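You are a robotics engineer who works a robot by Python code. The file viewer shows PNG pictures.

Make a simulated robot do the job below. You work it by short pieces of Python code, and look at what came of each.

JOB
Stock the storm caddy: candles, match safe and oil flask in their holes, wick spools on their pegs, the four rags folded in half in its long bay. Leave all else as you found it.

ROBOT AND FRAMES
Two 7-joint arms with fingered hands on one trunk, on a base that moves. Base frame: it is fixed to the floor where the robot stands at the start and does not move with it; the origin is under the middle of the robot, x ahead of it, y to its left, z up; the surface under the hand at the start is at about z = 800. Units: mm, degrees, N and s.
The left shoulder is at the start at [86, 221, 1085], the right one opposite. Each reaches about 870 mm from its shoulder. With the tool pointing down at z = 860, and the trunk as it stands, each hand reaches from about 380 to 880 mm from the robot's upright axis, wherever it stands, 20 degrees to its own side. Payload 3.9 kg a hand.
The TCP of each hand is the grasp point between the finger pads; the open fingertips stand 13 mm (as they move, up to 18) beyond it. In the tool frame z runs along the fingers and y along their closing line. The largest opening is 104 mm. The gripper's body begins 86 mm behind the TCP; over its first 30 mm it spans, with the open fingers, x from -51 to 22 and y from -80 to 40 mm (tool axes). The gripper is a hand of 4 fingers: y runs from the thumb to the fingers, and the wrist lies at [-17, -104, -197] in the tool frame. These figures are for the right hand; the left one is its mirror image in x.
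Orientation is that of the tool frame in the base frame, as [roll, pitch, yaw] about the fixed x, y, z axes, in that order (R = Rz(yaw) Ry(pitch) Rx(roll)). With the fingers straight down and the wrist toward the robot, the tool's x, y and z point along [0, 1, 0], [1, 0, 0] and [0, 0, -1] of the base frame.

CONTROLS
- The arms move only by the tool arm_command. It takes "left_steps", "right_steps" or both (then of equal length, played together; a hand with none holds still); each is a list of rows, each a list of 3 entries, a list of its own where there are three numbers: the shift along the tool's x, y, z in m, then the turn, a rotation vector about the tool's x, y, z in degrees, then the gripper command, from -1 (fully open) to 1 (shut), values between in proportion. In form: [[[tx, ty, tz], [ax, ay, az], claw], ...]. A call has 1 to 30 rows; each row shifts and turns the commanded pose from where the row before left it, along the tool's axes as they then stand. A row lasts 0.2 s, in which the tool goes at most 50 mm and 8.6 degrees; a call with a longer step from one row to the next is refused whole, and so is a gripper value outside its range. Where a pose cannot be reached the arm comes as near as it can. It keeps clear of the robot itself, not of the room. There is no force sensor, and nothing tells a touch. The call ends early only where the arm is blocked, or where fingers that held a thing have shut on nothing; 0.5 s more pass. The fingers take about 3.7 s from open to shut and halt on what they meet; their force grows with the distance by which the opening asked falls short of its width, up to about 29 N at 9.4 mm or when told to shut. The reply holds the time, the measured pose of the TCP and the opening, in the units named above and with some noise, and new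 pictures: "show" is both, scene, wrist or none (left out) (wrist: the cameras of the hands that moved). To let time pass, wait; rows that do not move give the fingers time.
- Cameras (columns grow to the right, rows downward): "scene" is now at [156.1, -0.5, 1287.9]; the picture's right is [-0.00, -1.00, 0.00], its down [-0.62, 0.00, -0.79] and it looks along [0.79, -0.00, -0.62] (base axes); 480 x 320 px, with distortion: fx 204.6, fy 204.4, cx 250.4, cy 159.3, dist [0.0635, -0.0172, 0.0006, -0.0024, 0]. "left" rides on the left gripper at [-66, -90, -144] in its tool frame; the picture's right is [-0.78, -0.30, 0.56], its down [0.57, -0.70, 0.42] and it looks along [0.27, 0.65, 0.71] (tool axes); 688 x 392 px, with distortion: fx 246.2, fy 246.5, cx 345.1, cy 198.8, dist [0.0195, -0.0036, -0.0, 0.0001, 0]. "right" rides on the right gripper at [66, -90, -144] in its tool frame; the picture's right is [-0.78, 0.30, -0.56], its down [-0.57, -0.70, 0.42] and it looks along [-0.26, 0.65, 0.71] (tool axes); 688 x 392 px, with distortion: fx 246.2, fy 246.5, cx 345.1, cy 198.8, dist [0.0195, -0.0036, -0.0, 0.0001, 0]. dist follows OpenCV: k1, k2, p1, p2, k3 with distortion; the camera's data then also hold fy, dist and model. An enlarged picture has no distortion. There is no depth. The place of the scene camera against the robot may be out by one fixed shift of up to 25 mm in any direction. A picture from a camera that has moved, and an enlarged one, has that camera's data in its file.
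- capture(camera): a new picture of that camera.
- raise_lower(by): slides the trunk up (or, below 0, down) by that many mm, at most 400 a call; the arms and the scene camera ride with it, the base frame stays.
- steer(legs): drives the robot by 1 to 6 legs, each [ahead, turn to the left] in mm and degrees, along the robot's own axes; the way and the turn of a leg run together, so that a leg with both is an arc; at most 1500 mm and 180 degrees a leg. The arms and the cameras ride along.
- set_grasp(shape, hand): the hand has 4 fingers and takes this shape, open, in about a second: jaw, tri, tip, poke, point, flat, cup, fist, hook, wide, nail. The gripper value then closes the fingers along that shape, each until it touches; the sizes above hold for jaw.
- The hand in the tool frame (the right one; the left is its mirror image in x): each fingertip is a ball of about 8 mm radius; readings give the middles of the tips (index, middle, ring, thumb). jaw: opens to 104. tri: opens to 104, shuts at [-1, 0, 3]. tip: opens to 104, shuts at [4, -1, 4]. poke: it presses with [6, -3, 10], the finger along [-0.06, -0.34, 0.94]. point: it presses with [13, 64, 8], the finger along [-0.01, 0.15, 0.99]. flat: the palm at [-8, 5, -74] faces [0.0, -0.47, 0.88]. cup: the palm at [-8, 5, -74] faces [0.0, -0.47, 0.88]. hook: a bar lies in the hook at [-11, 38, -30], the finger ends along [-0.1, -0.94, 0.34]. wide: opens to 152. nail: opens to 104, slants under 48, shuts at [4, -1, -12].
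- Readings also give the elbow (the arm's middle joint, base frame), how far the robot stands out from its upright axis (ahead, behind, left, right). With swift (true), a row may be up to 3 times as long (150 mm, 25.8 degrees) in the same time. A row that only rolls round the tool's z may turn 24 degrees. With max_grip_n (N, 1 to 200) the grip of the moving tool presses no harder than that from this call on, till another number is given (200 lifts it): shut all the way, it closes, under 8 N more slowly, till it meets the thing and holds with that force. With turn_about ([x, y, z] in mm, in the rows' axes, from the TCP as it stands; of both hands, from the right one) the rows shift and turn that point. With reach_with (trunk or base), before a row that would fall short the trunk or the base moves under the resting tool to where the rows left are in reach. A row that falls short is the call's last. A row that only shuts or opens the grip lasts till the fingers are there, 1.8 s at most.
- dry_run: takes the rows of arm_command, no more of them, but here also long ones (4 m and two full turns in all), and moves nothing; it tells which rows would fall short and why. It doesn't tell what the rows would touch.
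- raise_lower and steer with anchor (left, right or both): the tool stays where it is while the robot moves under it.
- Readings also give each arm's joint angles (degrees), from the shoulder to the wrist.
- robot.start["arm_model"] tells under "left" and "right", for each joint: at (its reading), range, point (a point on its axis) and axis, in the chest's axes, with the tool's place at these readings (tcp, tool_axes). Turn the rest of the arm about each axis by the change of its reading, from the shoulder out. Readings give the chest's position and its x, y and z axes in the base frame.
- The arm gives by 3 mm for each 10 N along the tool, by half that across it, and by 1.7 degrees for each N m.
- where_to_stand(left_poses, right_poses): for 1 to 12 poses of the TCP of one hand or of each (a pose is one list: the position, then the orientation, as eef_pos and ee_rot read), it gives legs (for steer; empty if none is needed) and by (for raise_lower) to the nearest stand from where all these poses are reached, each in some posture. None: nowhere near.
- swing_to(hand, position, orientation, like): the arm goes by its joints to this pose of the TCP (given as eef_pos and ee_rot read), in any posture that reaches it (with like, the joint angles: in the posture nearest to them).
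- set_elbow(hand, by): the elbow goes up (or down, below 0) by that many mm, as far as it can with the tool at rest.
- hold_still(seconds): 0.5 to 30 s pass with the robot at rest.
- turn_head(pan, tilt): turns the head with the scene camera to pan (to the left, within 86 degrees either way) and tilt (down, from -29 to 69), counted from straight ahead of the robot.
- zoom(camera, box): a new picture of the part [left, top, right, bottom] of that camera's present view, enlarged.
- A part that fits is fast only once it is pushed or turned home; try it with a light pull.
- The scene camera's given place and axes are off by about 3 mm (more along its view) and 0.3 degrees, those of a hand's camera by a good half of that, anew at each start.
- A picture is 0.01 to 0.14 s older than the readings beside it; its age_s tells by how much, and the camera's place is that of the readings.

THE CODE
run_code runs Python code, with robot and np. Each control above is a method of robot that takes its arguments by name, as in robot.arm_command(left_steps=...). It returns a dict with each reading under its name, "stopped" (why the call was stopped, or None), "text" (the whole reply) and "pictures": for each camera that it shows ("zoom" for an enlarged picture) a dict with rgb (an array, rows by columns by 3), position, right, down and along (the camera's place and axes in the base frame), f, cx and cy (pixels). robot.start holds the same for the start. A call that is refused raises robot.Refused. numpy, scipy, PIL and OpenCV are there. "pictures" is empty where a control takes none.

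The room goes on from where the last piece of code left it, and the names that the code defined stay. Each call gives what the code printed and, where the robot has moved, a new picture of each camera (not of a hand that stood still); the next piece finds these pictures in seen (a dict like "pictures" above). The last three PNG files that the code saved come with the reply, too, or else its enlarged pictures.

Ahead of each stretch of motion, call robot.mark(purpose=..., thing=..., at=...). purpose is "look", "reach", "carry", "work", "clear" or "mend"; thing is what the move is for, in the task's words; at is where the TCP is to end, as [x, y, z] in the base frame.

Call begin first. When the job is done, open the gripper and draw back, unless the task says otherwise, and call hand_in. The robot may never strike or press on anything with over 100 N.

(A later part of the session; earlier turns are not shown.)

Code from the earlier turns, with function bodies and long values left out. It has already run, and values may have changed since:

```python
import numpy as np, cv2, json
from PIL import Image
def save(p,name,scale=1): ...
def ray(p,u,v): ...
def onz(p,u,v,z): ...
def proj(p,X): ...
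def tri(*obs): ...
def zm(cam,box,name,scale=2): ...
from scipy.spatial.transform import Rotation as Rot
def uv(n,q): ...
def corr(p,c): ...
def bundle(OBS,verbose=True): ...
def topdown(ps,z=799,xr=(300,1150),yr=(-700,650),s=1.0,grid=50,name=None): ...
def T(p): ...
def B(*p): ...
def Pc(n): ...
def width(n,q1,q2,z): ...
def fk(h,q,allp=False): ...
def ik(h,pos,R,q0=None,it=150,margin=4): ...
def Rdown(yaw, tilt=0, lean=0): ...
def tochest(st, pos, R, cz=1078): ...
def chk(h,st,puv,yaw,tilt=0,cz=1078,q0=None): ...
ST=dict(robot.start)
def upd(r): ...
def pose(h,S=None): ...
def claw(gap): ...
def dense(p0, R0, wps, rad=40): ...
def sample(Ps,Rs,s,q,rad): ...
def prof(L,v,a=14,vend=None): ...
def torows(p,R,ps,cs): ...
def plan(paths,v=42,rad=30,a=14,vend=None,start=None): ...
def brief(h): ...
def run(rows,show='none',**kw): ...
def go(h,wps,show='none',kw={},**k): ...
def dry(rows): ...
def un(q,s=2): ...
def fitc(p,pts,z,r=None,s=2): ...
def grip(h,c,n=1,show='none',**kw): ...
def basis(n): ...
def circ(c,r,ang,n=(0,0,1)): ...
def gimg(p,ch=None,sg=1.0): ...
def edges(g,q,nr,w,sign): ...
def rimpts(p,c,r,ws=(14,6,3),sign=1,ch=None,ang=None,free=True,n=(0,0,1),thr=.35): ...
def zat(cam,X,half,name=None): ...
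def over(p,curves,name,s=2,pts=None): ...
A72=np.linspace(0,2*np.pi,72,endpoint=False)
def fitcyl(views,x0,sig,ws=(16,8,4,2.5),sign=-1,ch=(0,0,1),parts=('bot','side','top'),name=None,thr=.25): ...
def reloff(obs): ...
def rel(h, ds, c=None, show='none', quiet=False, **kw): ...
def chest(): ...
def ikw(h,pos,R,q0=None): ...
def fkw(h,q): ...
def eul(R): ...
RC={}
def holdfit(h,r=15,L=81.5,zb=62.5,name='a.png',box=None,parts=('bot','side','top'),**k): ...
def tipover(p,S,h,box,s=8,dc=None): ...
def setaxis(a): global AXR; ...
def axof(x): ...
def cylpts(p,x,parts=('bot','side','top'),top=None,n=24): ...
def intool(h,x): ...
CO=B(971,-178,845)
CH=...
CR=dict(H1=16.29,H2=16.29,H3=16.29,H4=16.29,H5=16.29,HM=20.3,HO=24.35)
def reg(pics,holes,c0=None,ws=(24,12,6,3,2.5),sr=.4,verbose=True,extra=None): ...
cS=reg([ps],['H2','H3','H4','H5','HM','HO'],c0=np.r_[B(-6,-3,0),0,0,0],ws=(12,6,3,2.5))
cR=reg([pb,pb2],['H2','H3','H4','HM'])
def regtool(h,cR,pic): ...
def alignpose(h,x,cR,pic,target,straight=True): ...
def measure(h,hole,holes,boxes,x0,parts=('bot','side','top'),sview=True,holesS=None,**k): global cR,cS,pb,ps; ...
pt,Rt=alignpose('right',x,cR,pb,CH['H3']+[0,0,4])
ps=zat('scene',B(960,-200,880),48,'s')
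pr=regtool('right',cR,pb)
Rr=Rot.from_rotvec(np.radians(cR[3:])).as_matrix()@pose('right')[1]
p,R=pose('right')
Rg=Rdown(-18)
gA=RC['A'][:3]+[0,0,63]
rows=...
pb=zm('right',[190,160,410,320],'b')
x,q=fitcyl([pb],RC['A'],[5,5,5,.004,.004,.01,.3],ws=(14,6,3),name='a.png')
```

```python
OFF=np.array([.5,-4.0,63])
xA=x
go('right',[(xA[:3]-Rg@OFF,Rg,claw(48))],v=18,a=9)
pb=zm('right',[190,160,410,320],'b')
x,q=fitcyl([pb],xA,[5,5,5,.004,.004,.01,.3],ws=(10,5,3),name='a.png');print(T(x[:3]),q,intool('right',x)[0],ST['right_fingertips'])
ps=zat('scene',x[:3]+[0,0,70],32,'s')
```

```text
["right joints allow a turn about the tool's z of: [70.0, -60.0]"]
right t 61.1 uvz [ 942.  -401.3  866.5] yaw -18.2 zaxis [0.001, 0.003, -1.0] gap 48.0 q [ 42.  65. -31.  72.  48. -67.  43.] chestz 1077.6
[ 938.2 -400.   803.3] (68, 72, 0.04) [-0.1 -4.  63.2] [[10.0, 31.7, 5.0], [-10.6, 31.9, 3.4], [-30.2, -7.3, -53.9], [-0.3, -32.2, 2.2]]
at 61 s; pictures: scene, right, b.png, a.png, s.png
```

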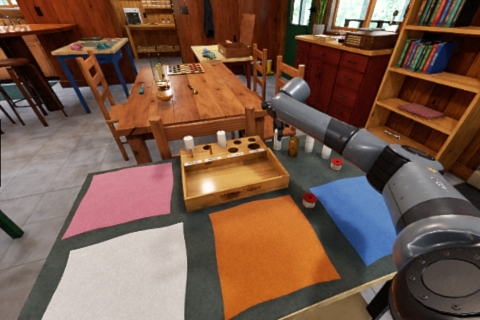

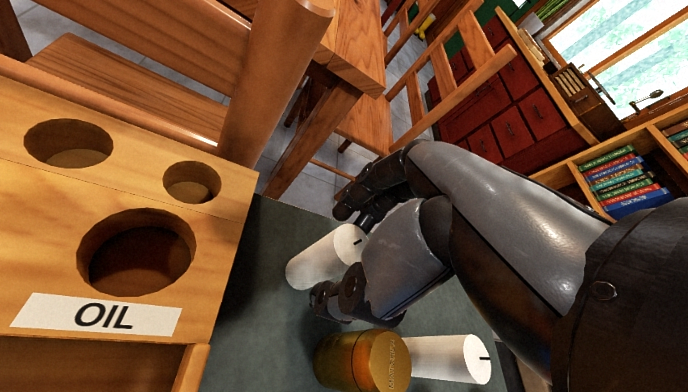

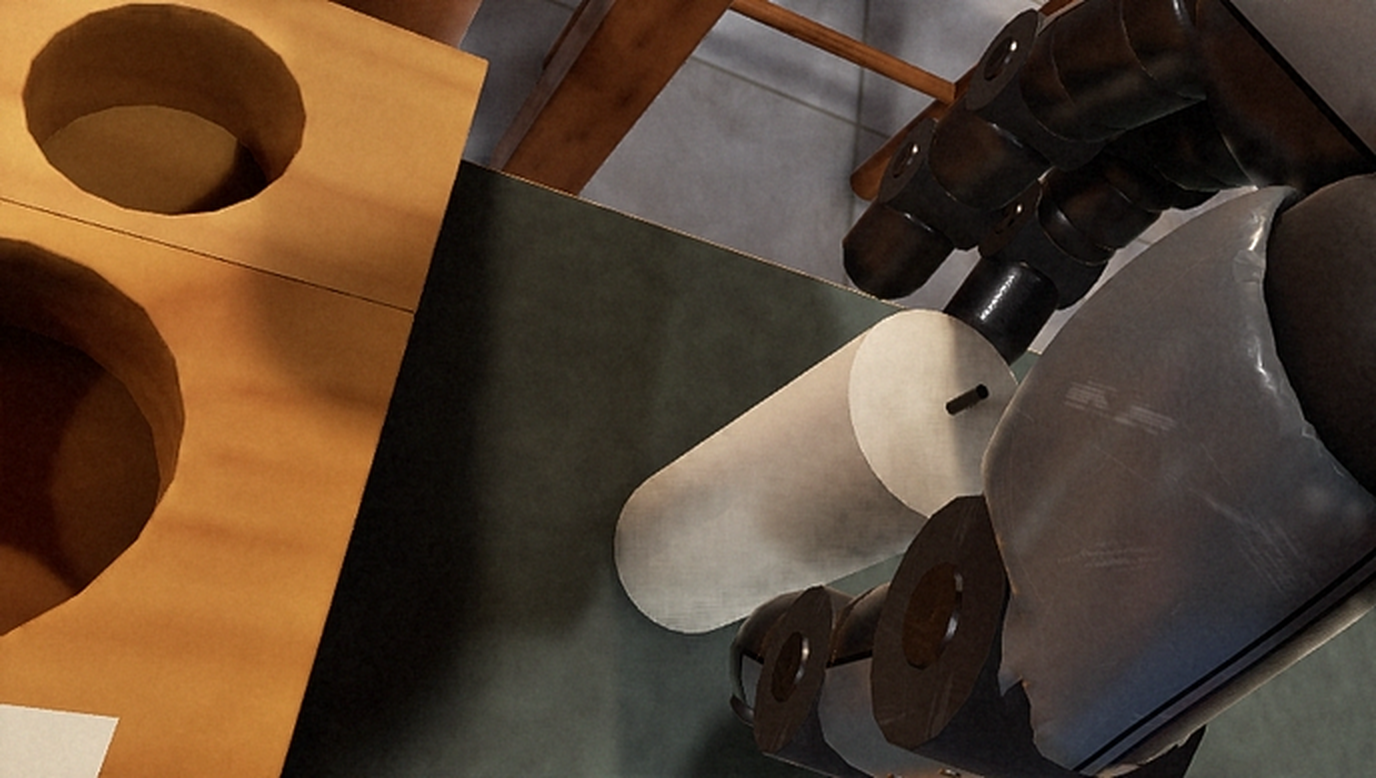

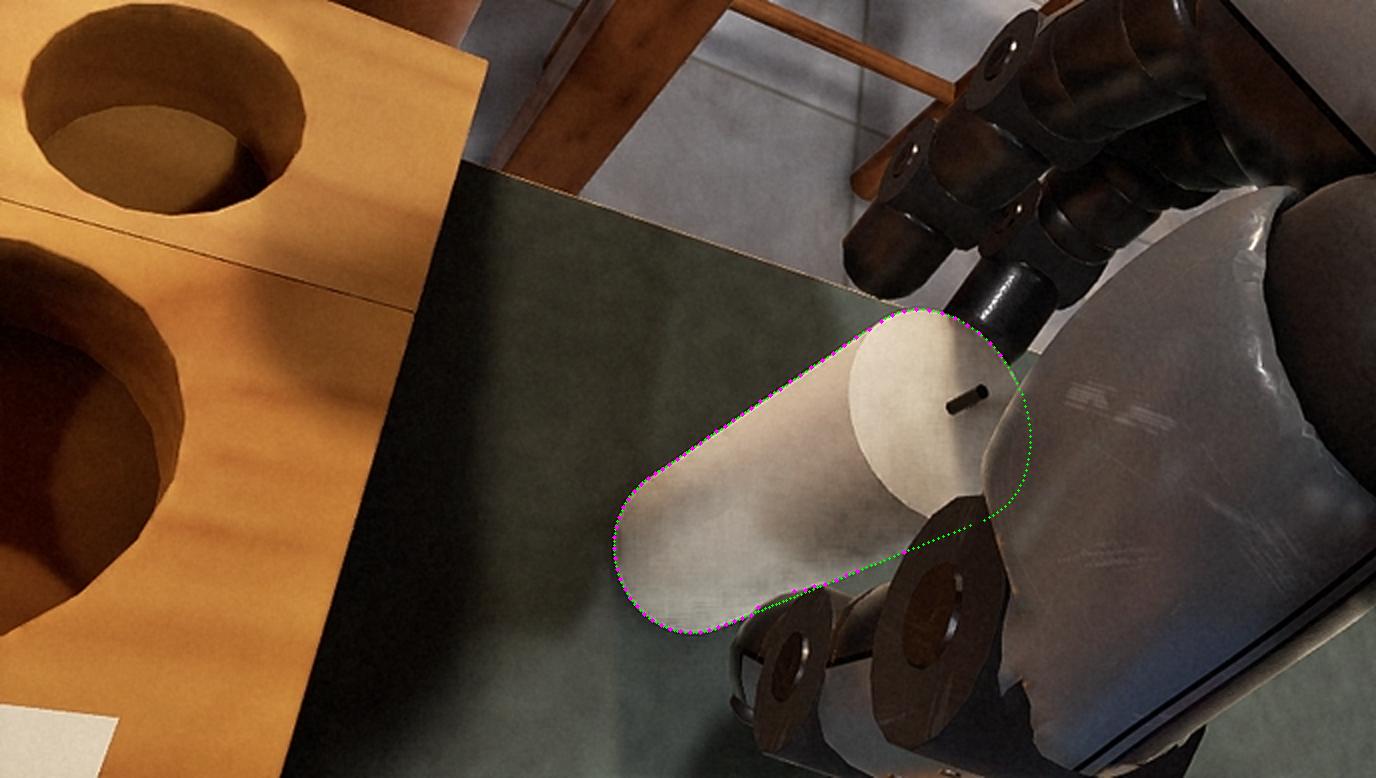

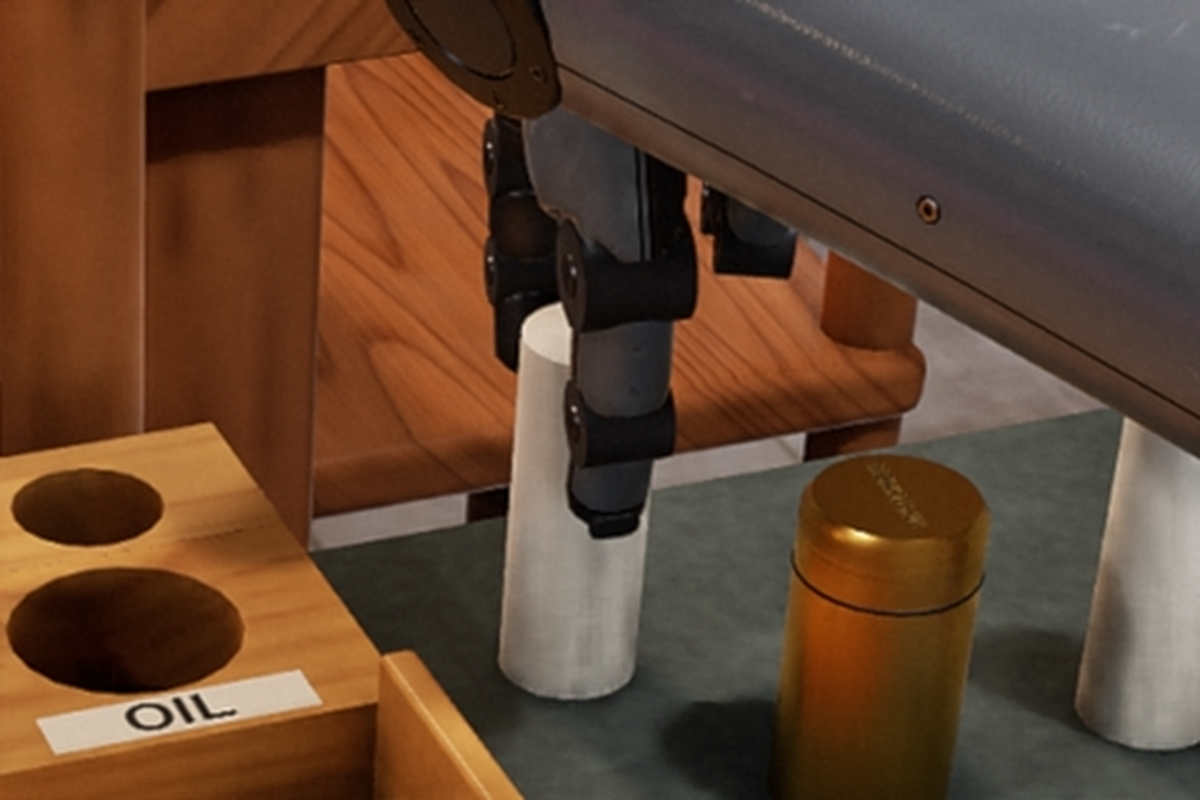

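```python
psr=corr(ps,cS)
xs,q=fitcyl([psr],x,[5,5,.5,.002,.002,.01,.3],ws=(14,8,4,2),parts=('bot','side'));print(T(xs[:3]-x[:3]),q)
p,R=pose('right');sh=xs[:3]-x[:3]
cv=[cylpts(psr,xs)[2]]+[circ(p+sh+R@np.array(t),8,A72,p-psr['position']) for t in ST['right_fingertips']]
over(psr,cv,'a.png',s=3)
im=Image.open('a.png').crop((480,200,1000,860));im=im.resize((1040,1320),Image.BICUBIC);im=Image.fromarray((255*(np.asarray(im)/255.)**.65).astype(np.uint8));im.save('a.png')
```

```text
[ 1.  -0.2 -0. ] (57, 60, 0.21)
at 61 s; pictures: a.png
```

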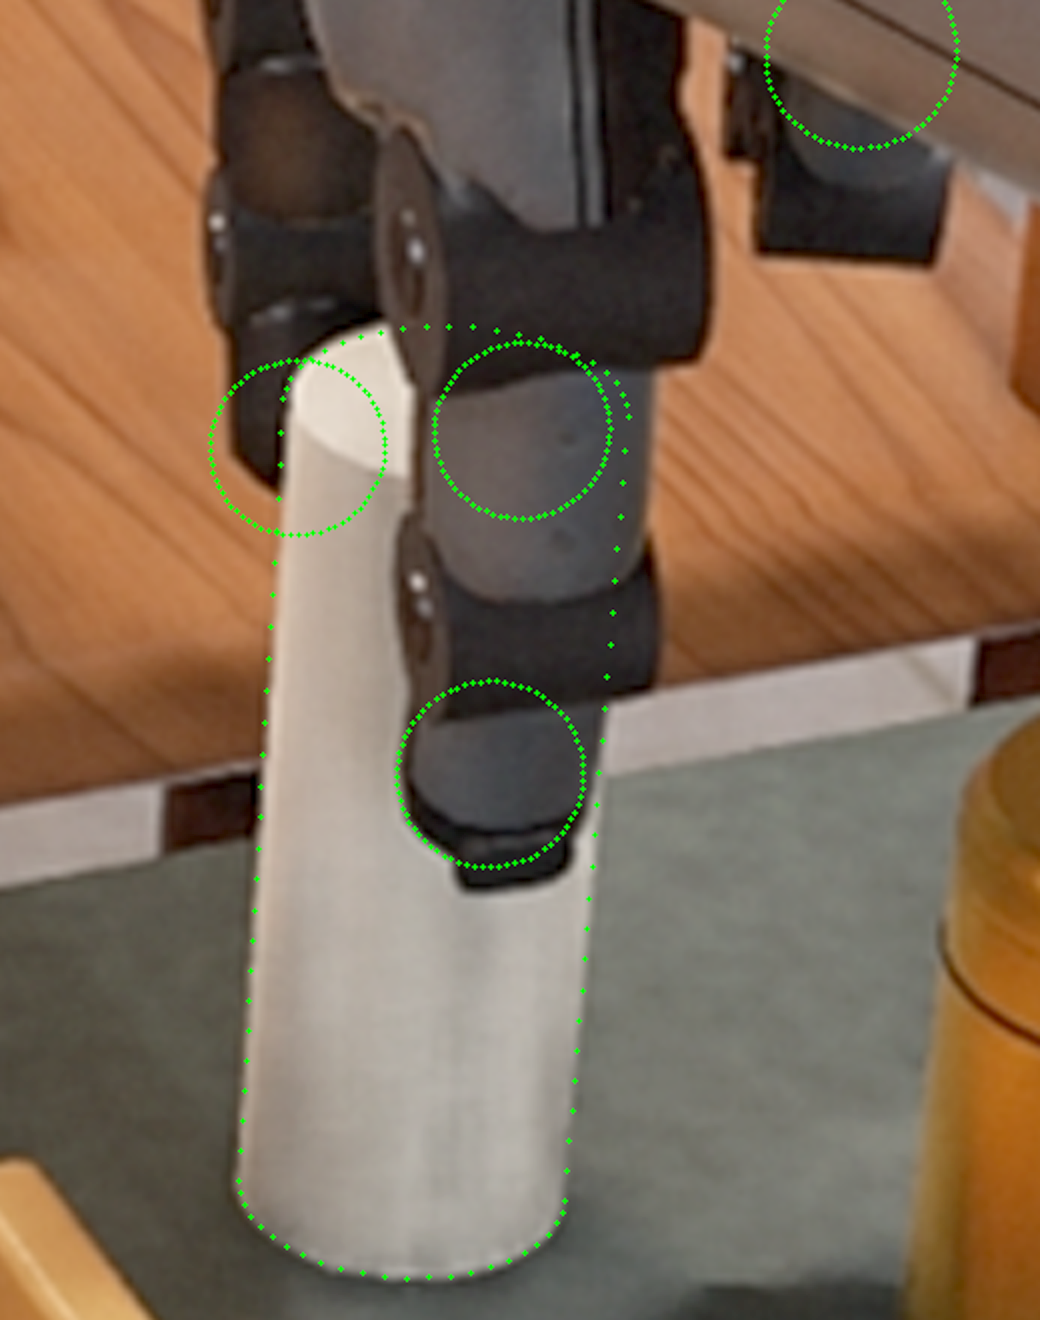

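```python
grip('right',claw(21),1,max_grip_n=7);print(ST['right_fingertips'])
pb,x,o=holdfit('right')
```

```text
["right joints allow a turn about the tool's z of: [70.0, -60.0]"]
right t 62.4 uvz [ 942.  -401.2  866.9] yaw -18.2 zaxis [0.001, 0.003, -1.0] gap 25.0 q [ 42.  65. -31.  72.  48. -67.  43.] chestz 1077.6
[[9.1, 19.7, 4.5], [-10.9, 18.9, 4.2], [-30.2, -7.0, -59.4], [0.0, -20.8, 2.7]]
held (63, 64, 0.01) bottom uvz [ 938.9 -400.   803.9] in tool [-0.04, -3.33, 63.01] axis [0.018, 0.011, -1.0]
at 62 s; pictures: scene, right, b.png, a.png
```

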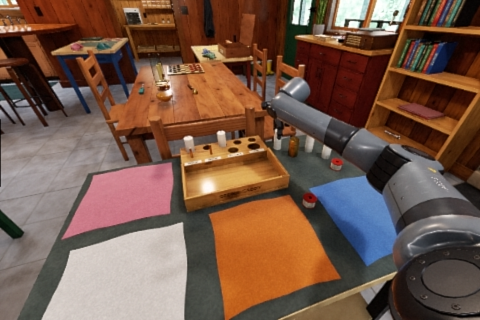

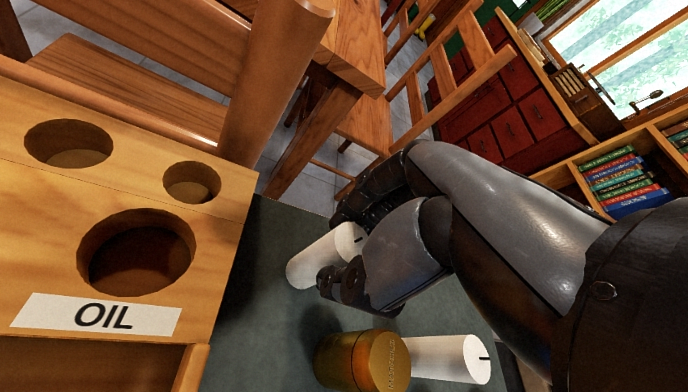

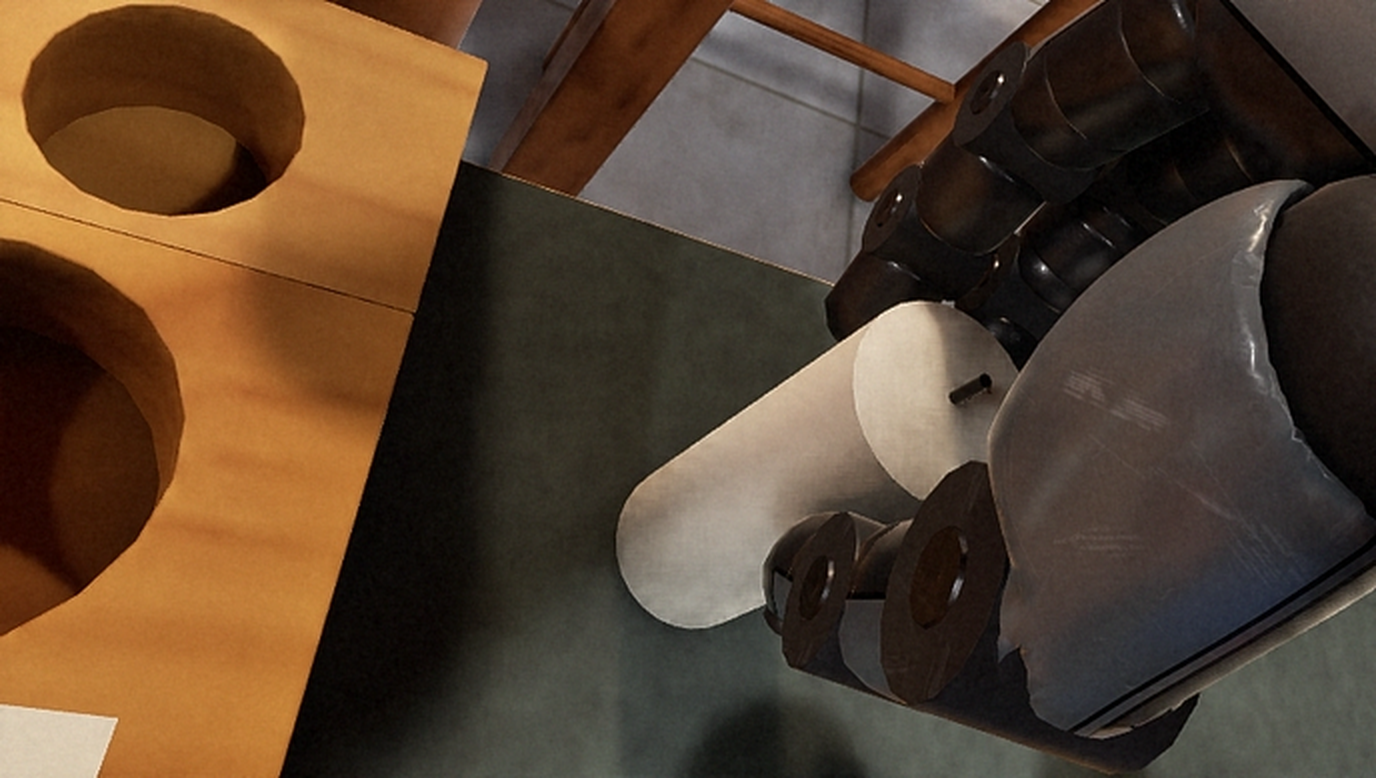

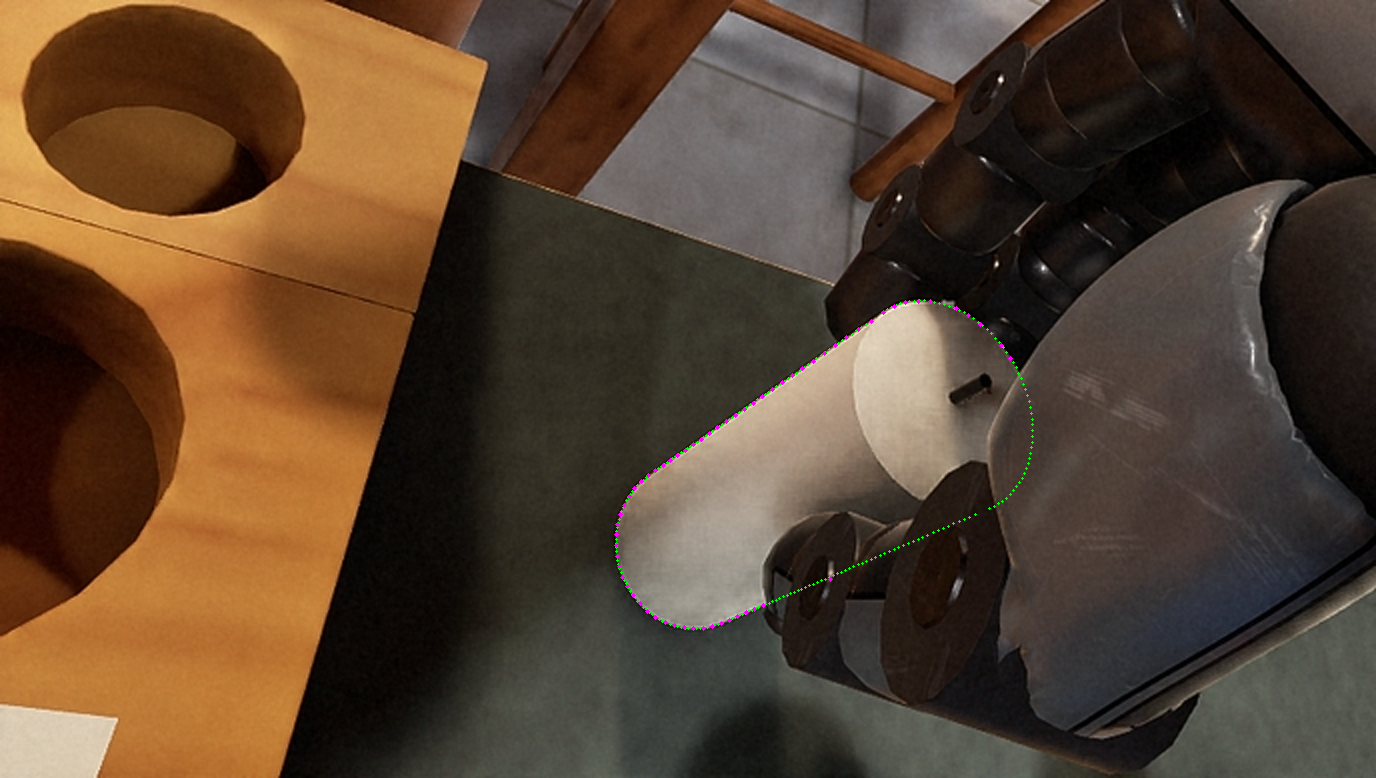

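```python
robot.mark(purpose='carry',thing='candle',at=(CH['H2']+[0,0,34]).round().tolist())
p,R=pose('right');Rg=Rdown(-20)
tg=CH['H2']+[0,0,9]-Rg@o
rows=plan({'right':[(p+[0,0,75],R),(B(935,-300,985),Rg),(B(955,-125,990),Rg),(tg+[0,0,40],Rg),(tg,Rg)]},v=38,rad=25,vend=8)
dry(rows);run(rows);print(ST['right_fingertips'])
cR=np.zeros(6);p,R=pose('right')
BOX=[[190,160,410,320],[230,230,500,392]]
pb=zm('right',[150,150,560,392],'c')
```

```text
15 rows: every row is in reach
right fingertips at the last pose, as now bent (base frame): [[989.0, 161.0, 913.0], [987.0, 142.0, 913.0], [959.0, 124.0, 976.0], [947.0, 155.0, 914.0]]
["right joints allow a turn about the tool's z of: [30.0, -70.0]"]
right t 65.9 uvz [ 973.7 -118.7  916.7] yaw -20.0 zaxis [0.002, 0.001, -1.0] gap 23.0 q [ 69.  38. -47.  59.  36. -82.  63.] chestz 1078.1
[[9.1, 19.7, 4.5], [-10.5, 18.4, 3.4], [-30.2, -5.0, -62.7], [0.0, -20.8, 2.7]]
at 66 s; pictures: scene, right, c.png
```

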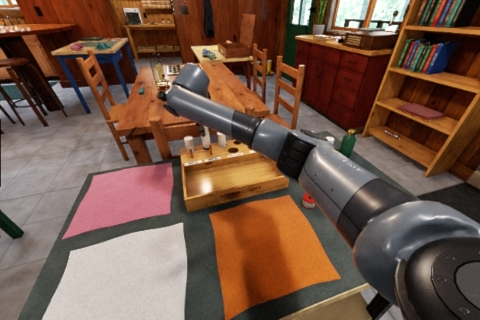

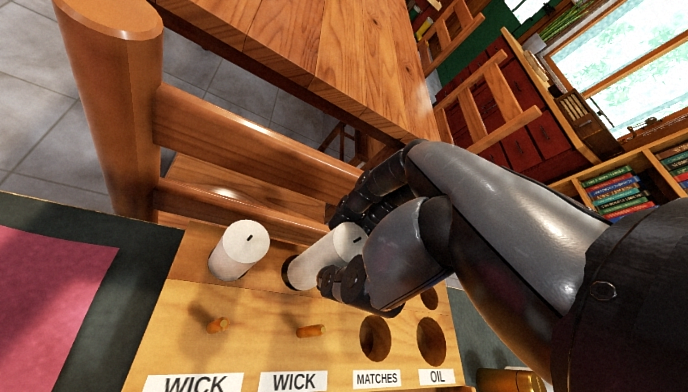

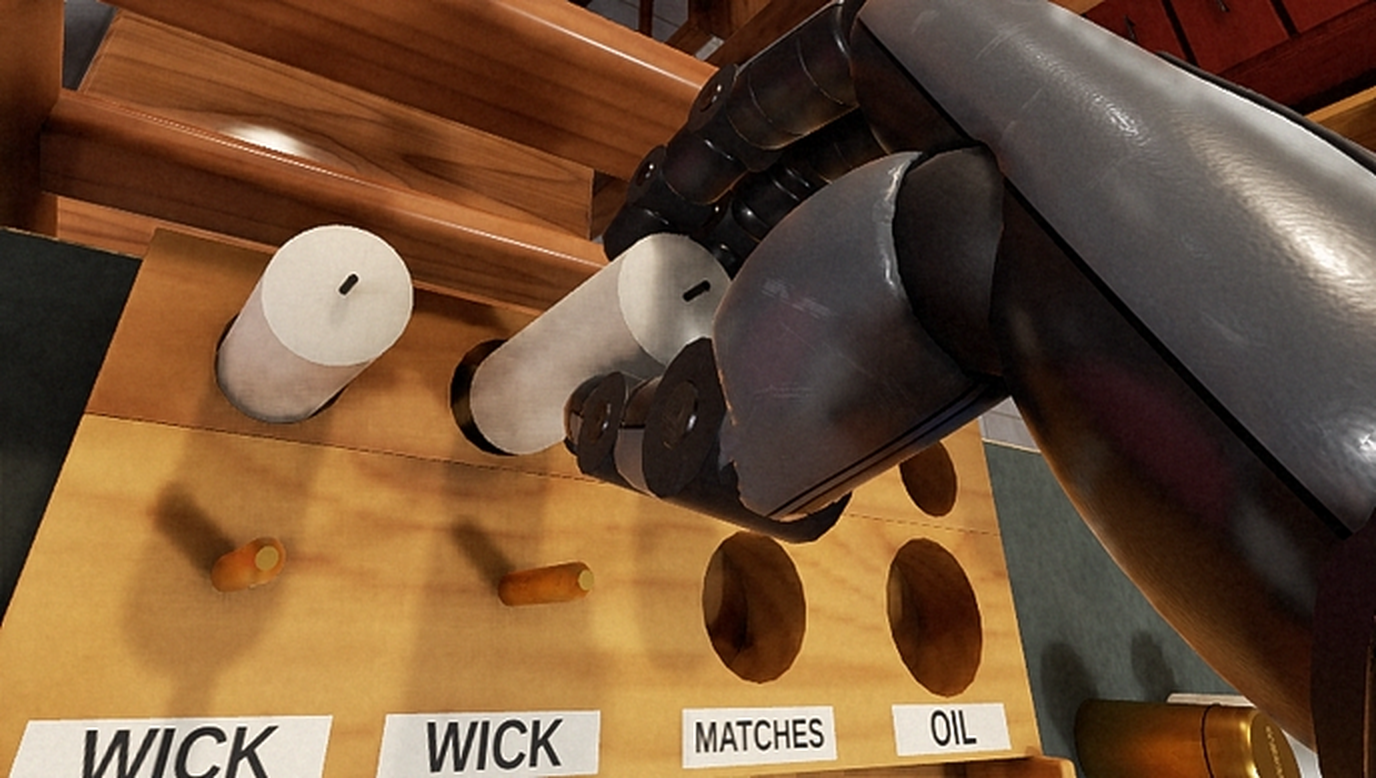

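```python
x=measure('right','H2',['H2','H5','HM','HO'],[[250,200,460,380]],np.r_[p+R@o+B(-2,0,0),0,0,15,81.5],holesS=['H2','H4','HM'])
```

```text
reg [-3.4 -2.1  1.3] [0.47, -0.13, 0.54] 220 220 0.24
reg [-0.7 -8.3 -2.4] [0.26, 0.04, 0.15] 148 148 0.02
hand  [-2.6 -1.3  9.1] [ 2.3  2.9 99.9] (64, 66, 0.02)
both  [-2.7 -1.1  9.5] [ 2.   3.2 99.9] (119, 120, 0.04)
at 66 s; pictures: b.png, a.png
```

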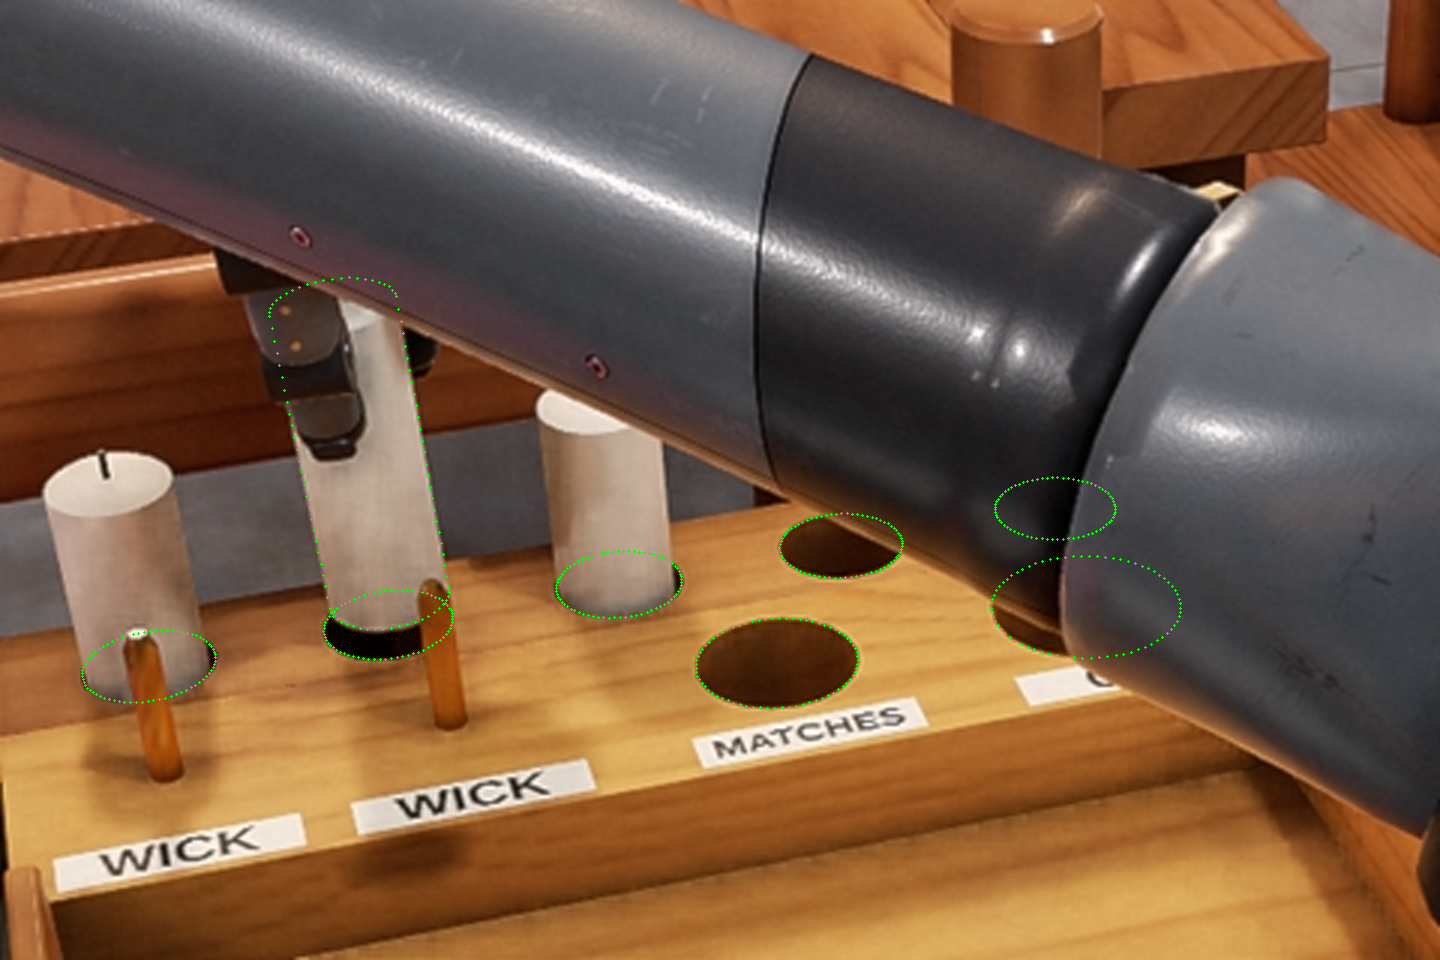

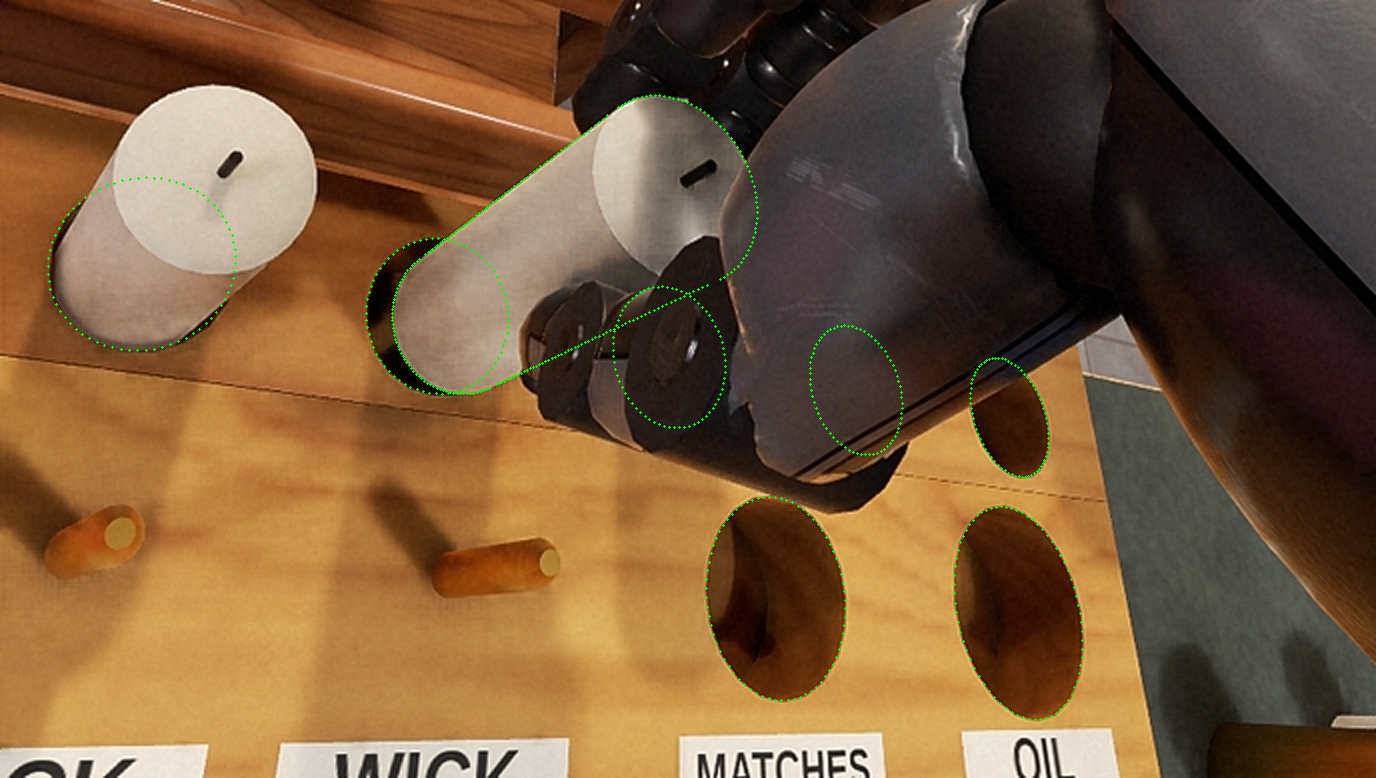

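```python
vr,vsn=corr(pb,cR),corr(ps,cS)
for k,a_,b_,bs in [('P1',(120,533),(138,633),(166,774)),('P2',(550,563),(431,582),(451,722))]:
    X,e=tri((vr,*un(a_)),(vsn,*un(b_,3)));print(k,T(X-CO),e,'base',T(onz(vsn,*un(bs,3),845)-CO))
def seat(h,hole,holes,boxes,x,r=15,L=81.5,depth=29,tol=.8,**k):
    for it in range(3):
        pt,Rt=alignpose(h,x,cR,pb,CH[hole]+[0,0,3])
        go(h,[(pt,Rt)],v=6,a=6)
        x=measure(h,hole,holes,boxes,np.r_[CH[hole]+[0,0,3],0,0,r,L],**k)
        d=T(x[:3]-CH[hole])
        if np.hypot(d[0],d[1])<1.6: break
    else: return x,False
    rest=d[2]+depth
    rel(h,[(-d[0],-d[1],-.5),(0,0,-2.5),(0,0,-5)]+[(0,0,-(rest-11)/3)]*3+[(0,0,-3)]);print(ST[h+'_fingertips'])
    return x,True
x,ok=seat('right','H2',['H2','H5','HM','HO'],[[250,200,460,380]],x,sview=False)
x=measure('right','H2',['H5','HM','HO'],[[250,200,460,380]],np.r_[CH['H2']+[0,0,-29],0,0,15,81.5],parts=('side','top','topn'),sview=False)
```

```text
P1 [-48.8 119.7  39.9] [0.2, 0.2] base [-49.2 120.3   0. ]
P2 [-49.   52.   40.2] [0.1, 0.1] base [-49.2  52.1   0. ]
["right joints allow a turn about the tool's z of: [30.0, -70.0]"]
right t 66.8 uvz [ 975.2 -120.3  909.7] yaw -20.0 zaxis [0.021, 0.031, -0.999] gap 23.0 q [ 67.  38. -46.  61.  36. -80.  64.] chestz 1078.1
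reg [-3.3 -2.1  1.5] [0.49, -0.14, 0.51] 233 235 0.24
hand  [-0.1 -0.8  2.8] [  0.3   0.2 100. ] (64, 65, 0.02)
["right joints allow a turn about the tool's z of: [30.0, -70.0]"]
right t 68.5 uvz [ 975.  -119.3  878.5] yaw -19.9 zaxis [0.022, 0.031, -0.999] gap 23.0 q [ 65.  38. -48.  61.  36. -77.  66.] chestz 1078.1
[[9.1, 19.7, 4.5], [-10.5, 18.4, 3.4], [-30.2, -5.0, -62.7], [0.0, -20.8, 2.7]]
reg [-3.8 -2.4  0.7] [0.43, -0.2, 0.56] 185 186 0.23
hand  [ -0.9   0.5 -29.1] [  0.7  -0.5 100. ] (47, 52, 0.08)
at 69 s; pictures: scene, right, a.png
```

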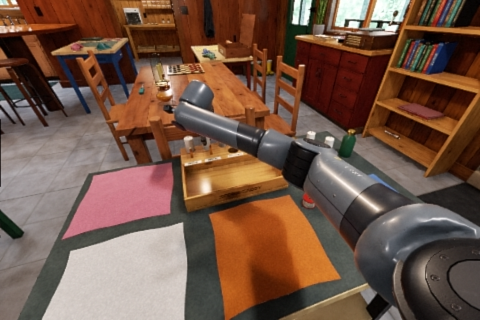

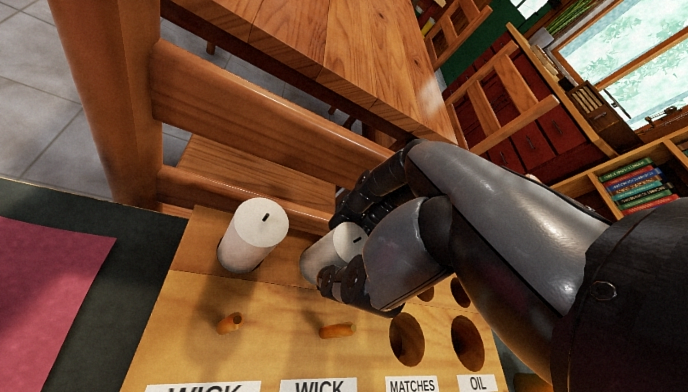

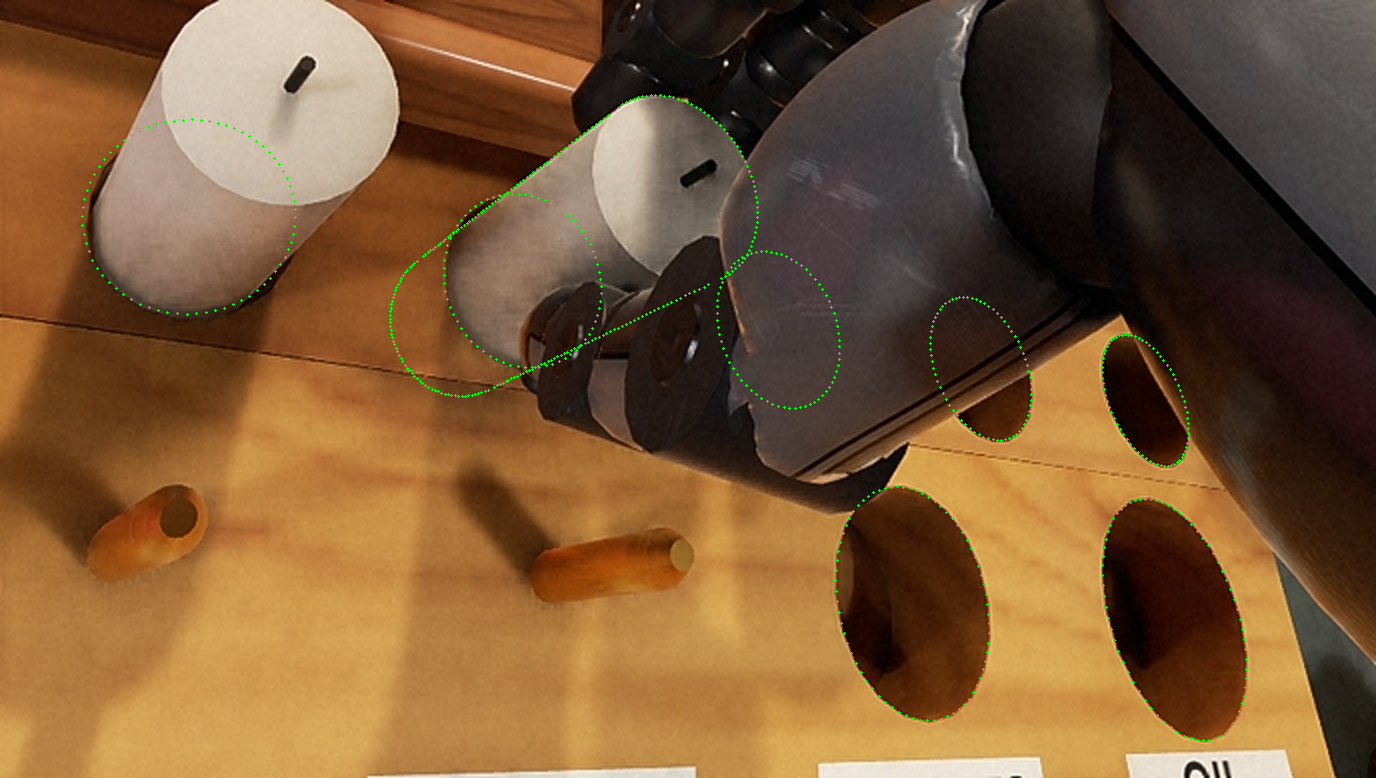

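```python
def release(h,gap,thing,up=55):
    robot.mark(purpose='clear',thing=thing,at=(pose(h)[0]+[0,0,up]).round().tolist());grip(h,claw(gap))
release('right',42,'candle')
p,R=pose('right');Rg=Rdown(-22)
gC=RC['C'][:3]-Rg@OFF
robot.mark(purpose='reach',thing='candle',at=gC.round().tolist())
rows=plan({'right':[(p+[0,0,70],R),(B(935,-250,965),Rg,claw(50)),(gC+[0,0,85],Rg),(gC+[0,0,48],Rg)]},v=44,rad=25)
dry(rows);run(rows)
pb=zm('right',[190,160,410,320],'b')
x,q=fitcyl([pb],RC['C'],[5,5,5,.004,.004,.01,.3],ws=(14,6,3),name='a.png');print(T(x[:3]),q,intool('right',x)[0],ST['right_fingertips'])
ps=zat('scene',B(960,-240,900),48,'s');cS=reg([ps],['H4','H5','HM','HO'],c0=cS,ws=(8,4,2.5))
```

```text
["right joints allow a turn about the tool's z of: [30.0, -70.0]"]
right t 70.1 uvz [ 974.9 -119.2  878.5] yaw -19.9 zaxis [0.021, 0.031, -0.999] gap 40.6 q [ 65.  38. -48.  61.  36. -77.  66.] chestz 1078.1
15 rows: every row is in reach
right fingertips at the last pose, as now bent (base frame): [[1021.0, -243.0, 913.0], [1018.0, -262.0, 913.0], [981.0, -278.0, 972.0], [961.0, -245.0, 914.0]]
["right joints allow a turn about the tool's z of: [80.0, -60.0]"]
right t 73.5 uvz [ 884.3 -512.7  916.8] yaw -21.8 zaxis [0.002, -0.005, -1.0] gap 48.2 q [ 28.  81. -19.  78.  60. -67.  39.] chestz 1078.6
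[ 879.1 -510.4  804.6] (90, 90, 0.02) [  0.6  -6.1 112.2] [[10.4, 33.2, 4.2], [-11.7, 33.2, 3.9], [-30.2, -6.9, -54.2], [-0.5, -34.3, 3.3]]
reg [-1.2 -9.1 -3.5] [0.35, -0.04, 0.17] 288 288 0.01
at 74 s; pictures: scene, right, b.png, a.png, s.png
```

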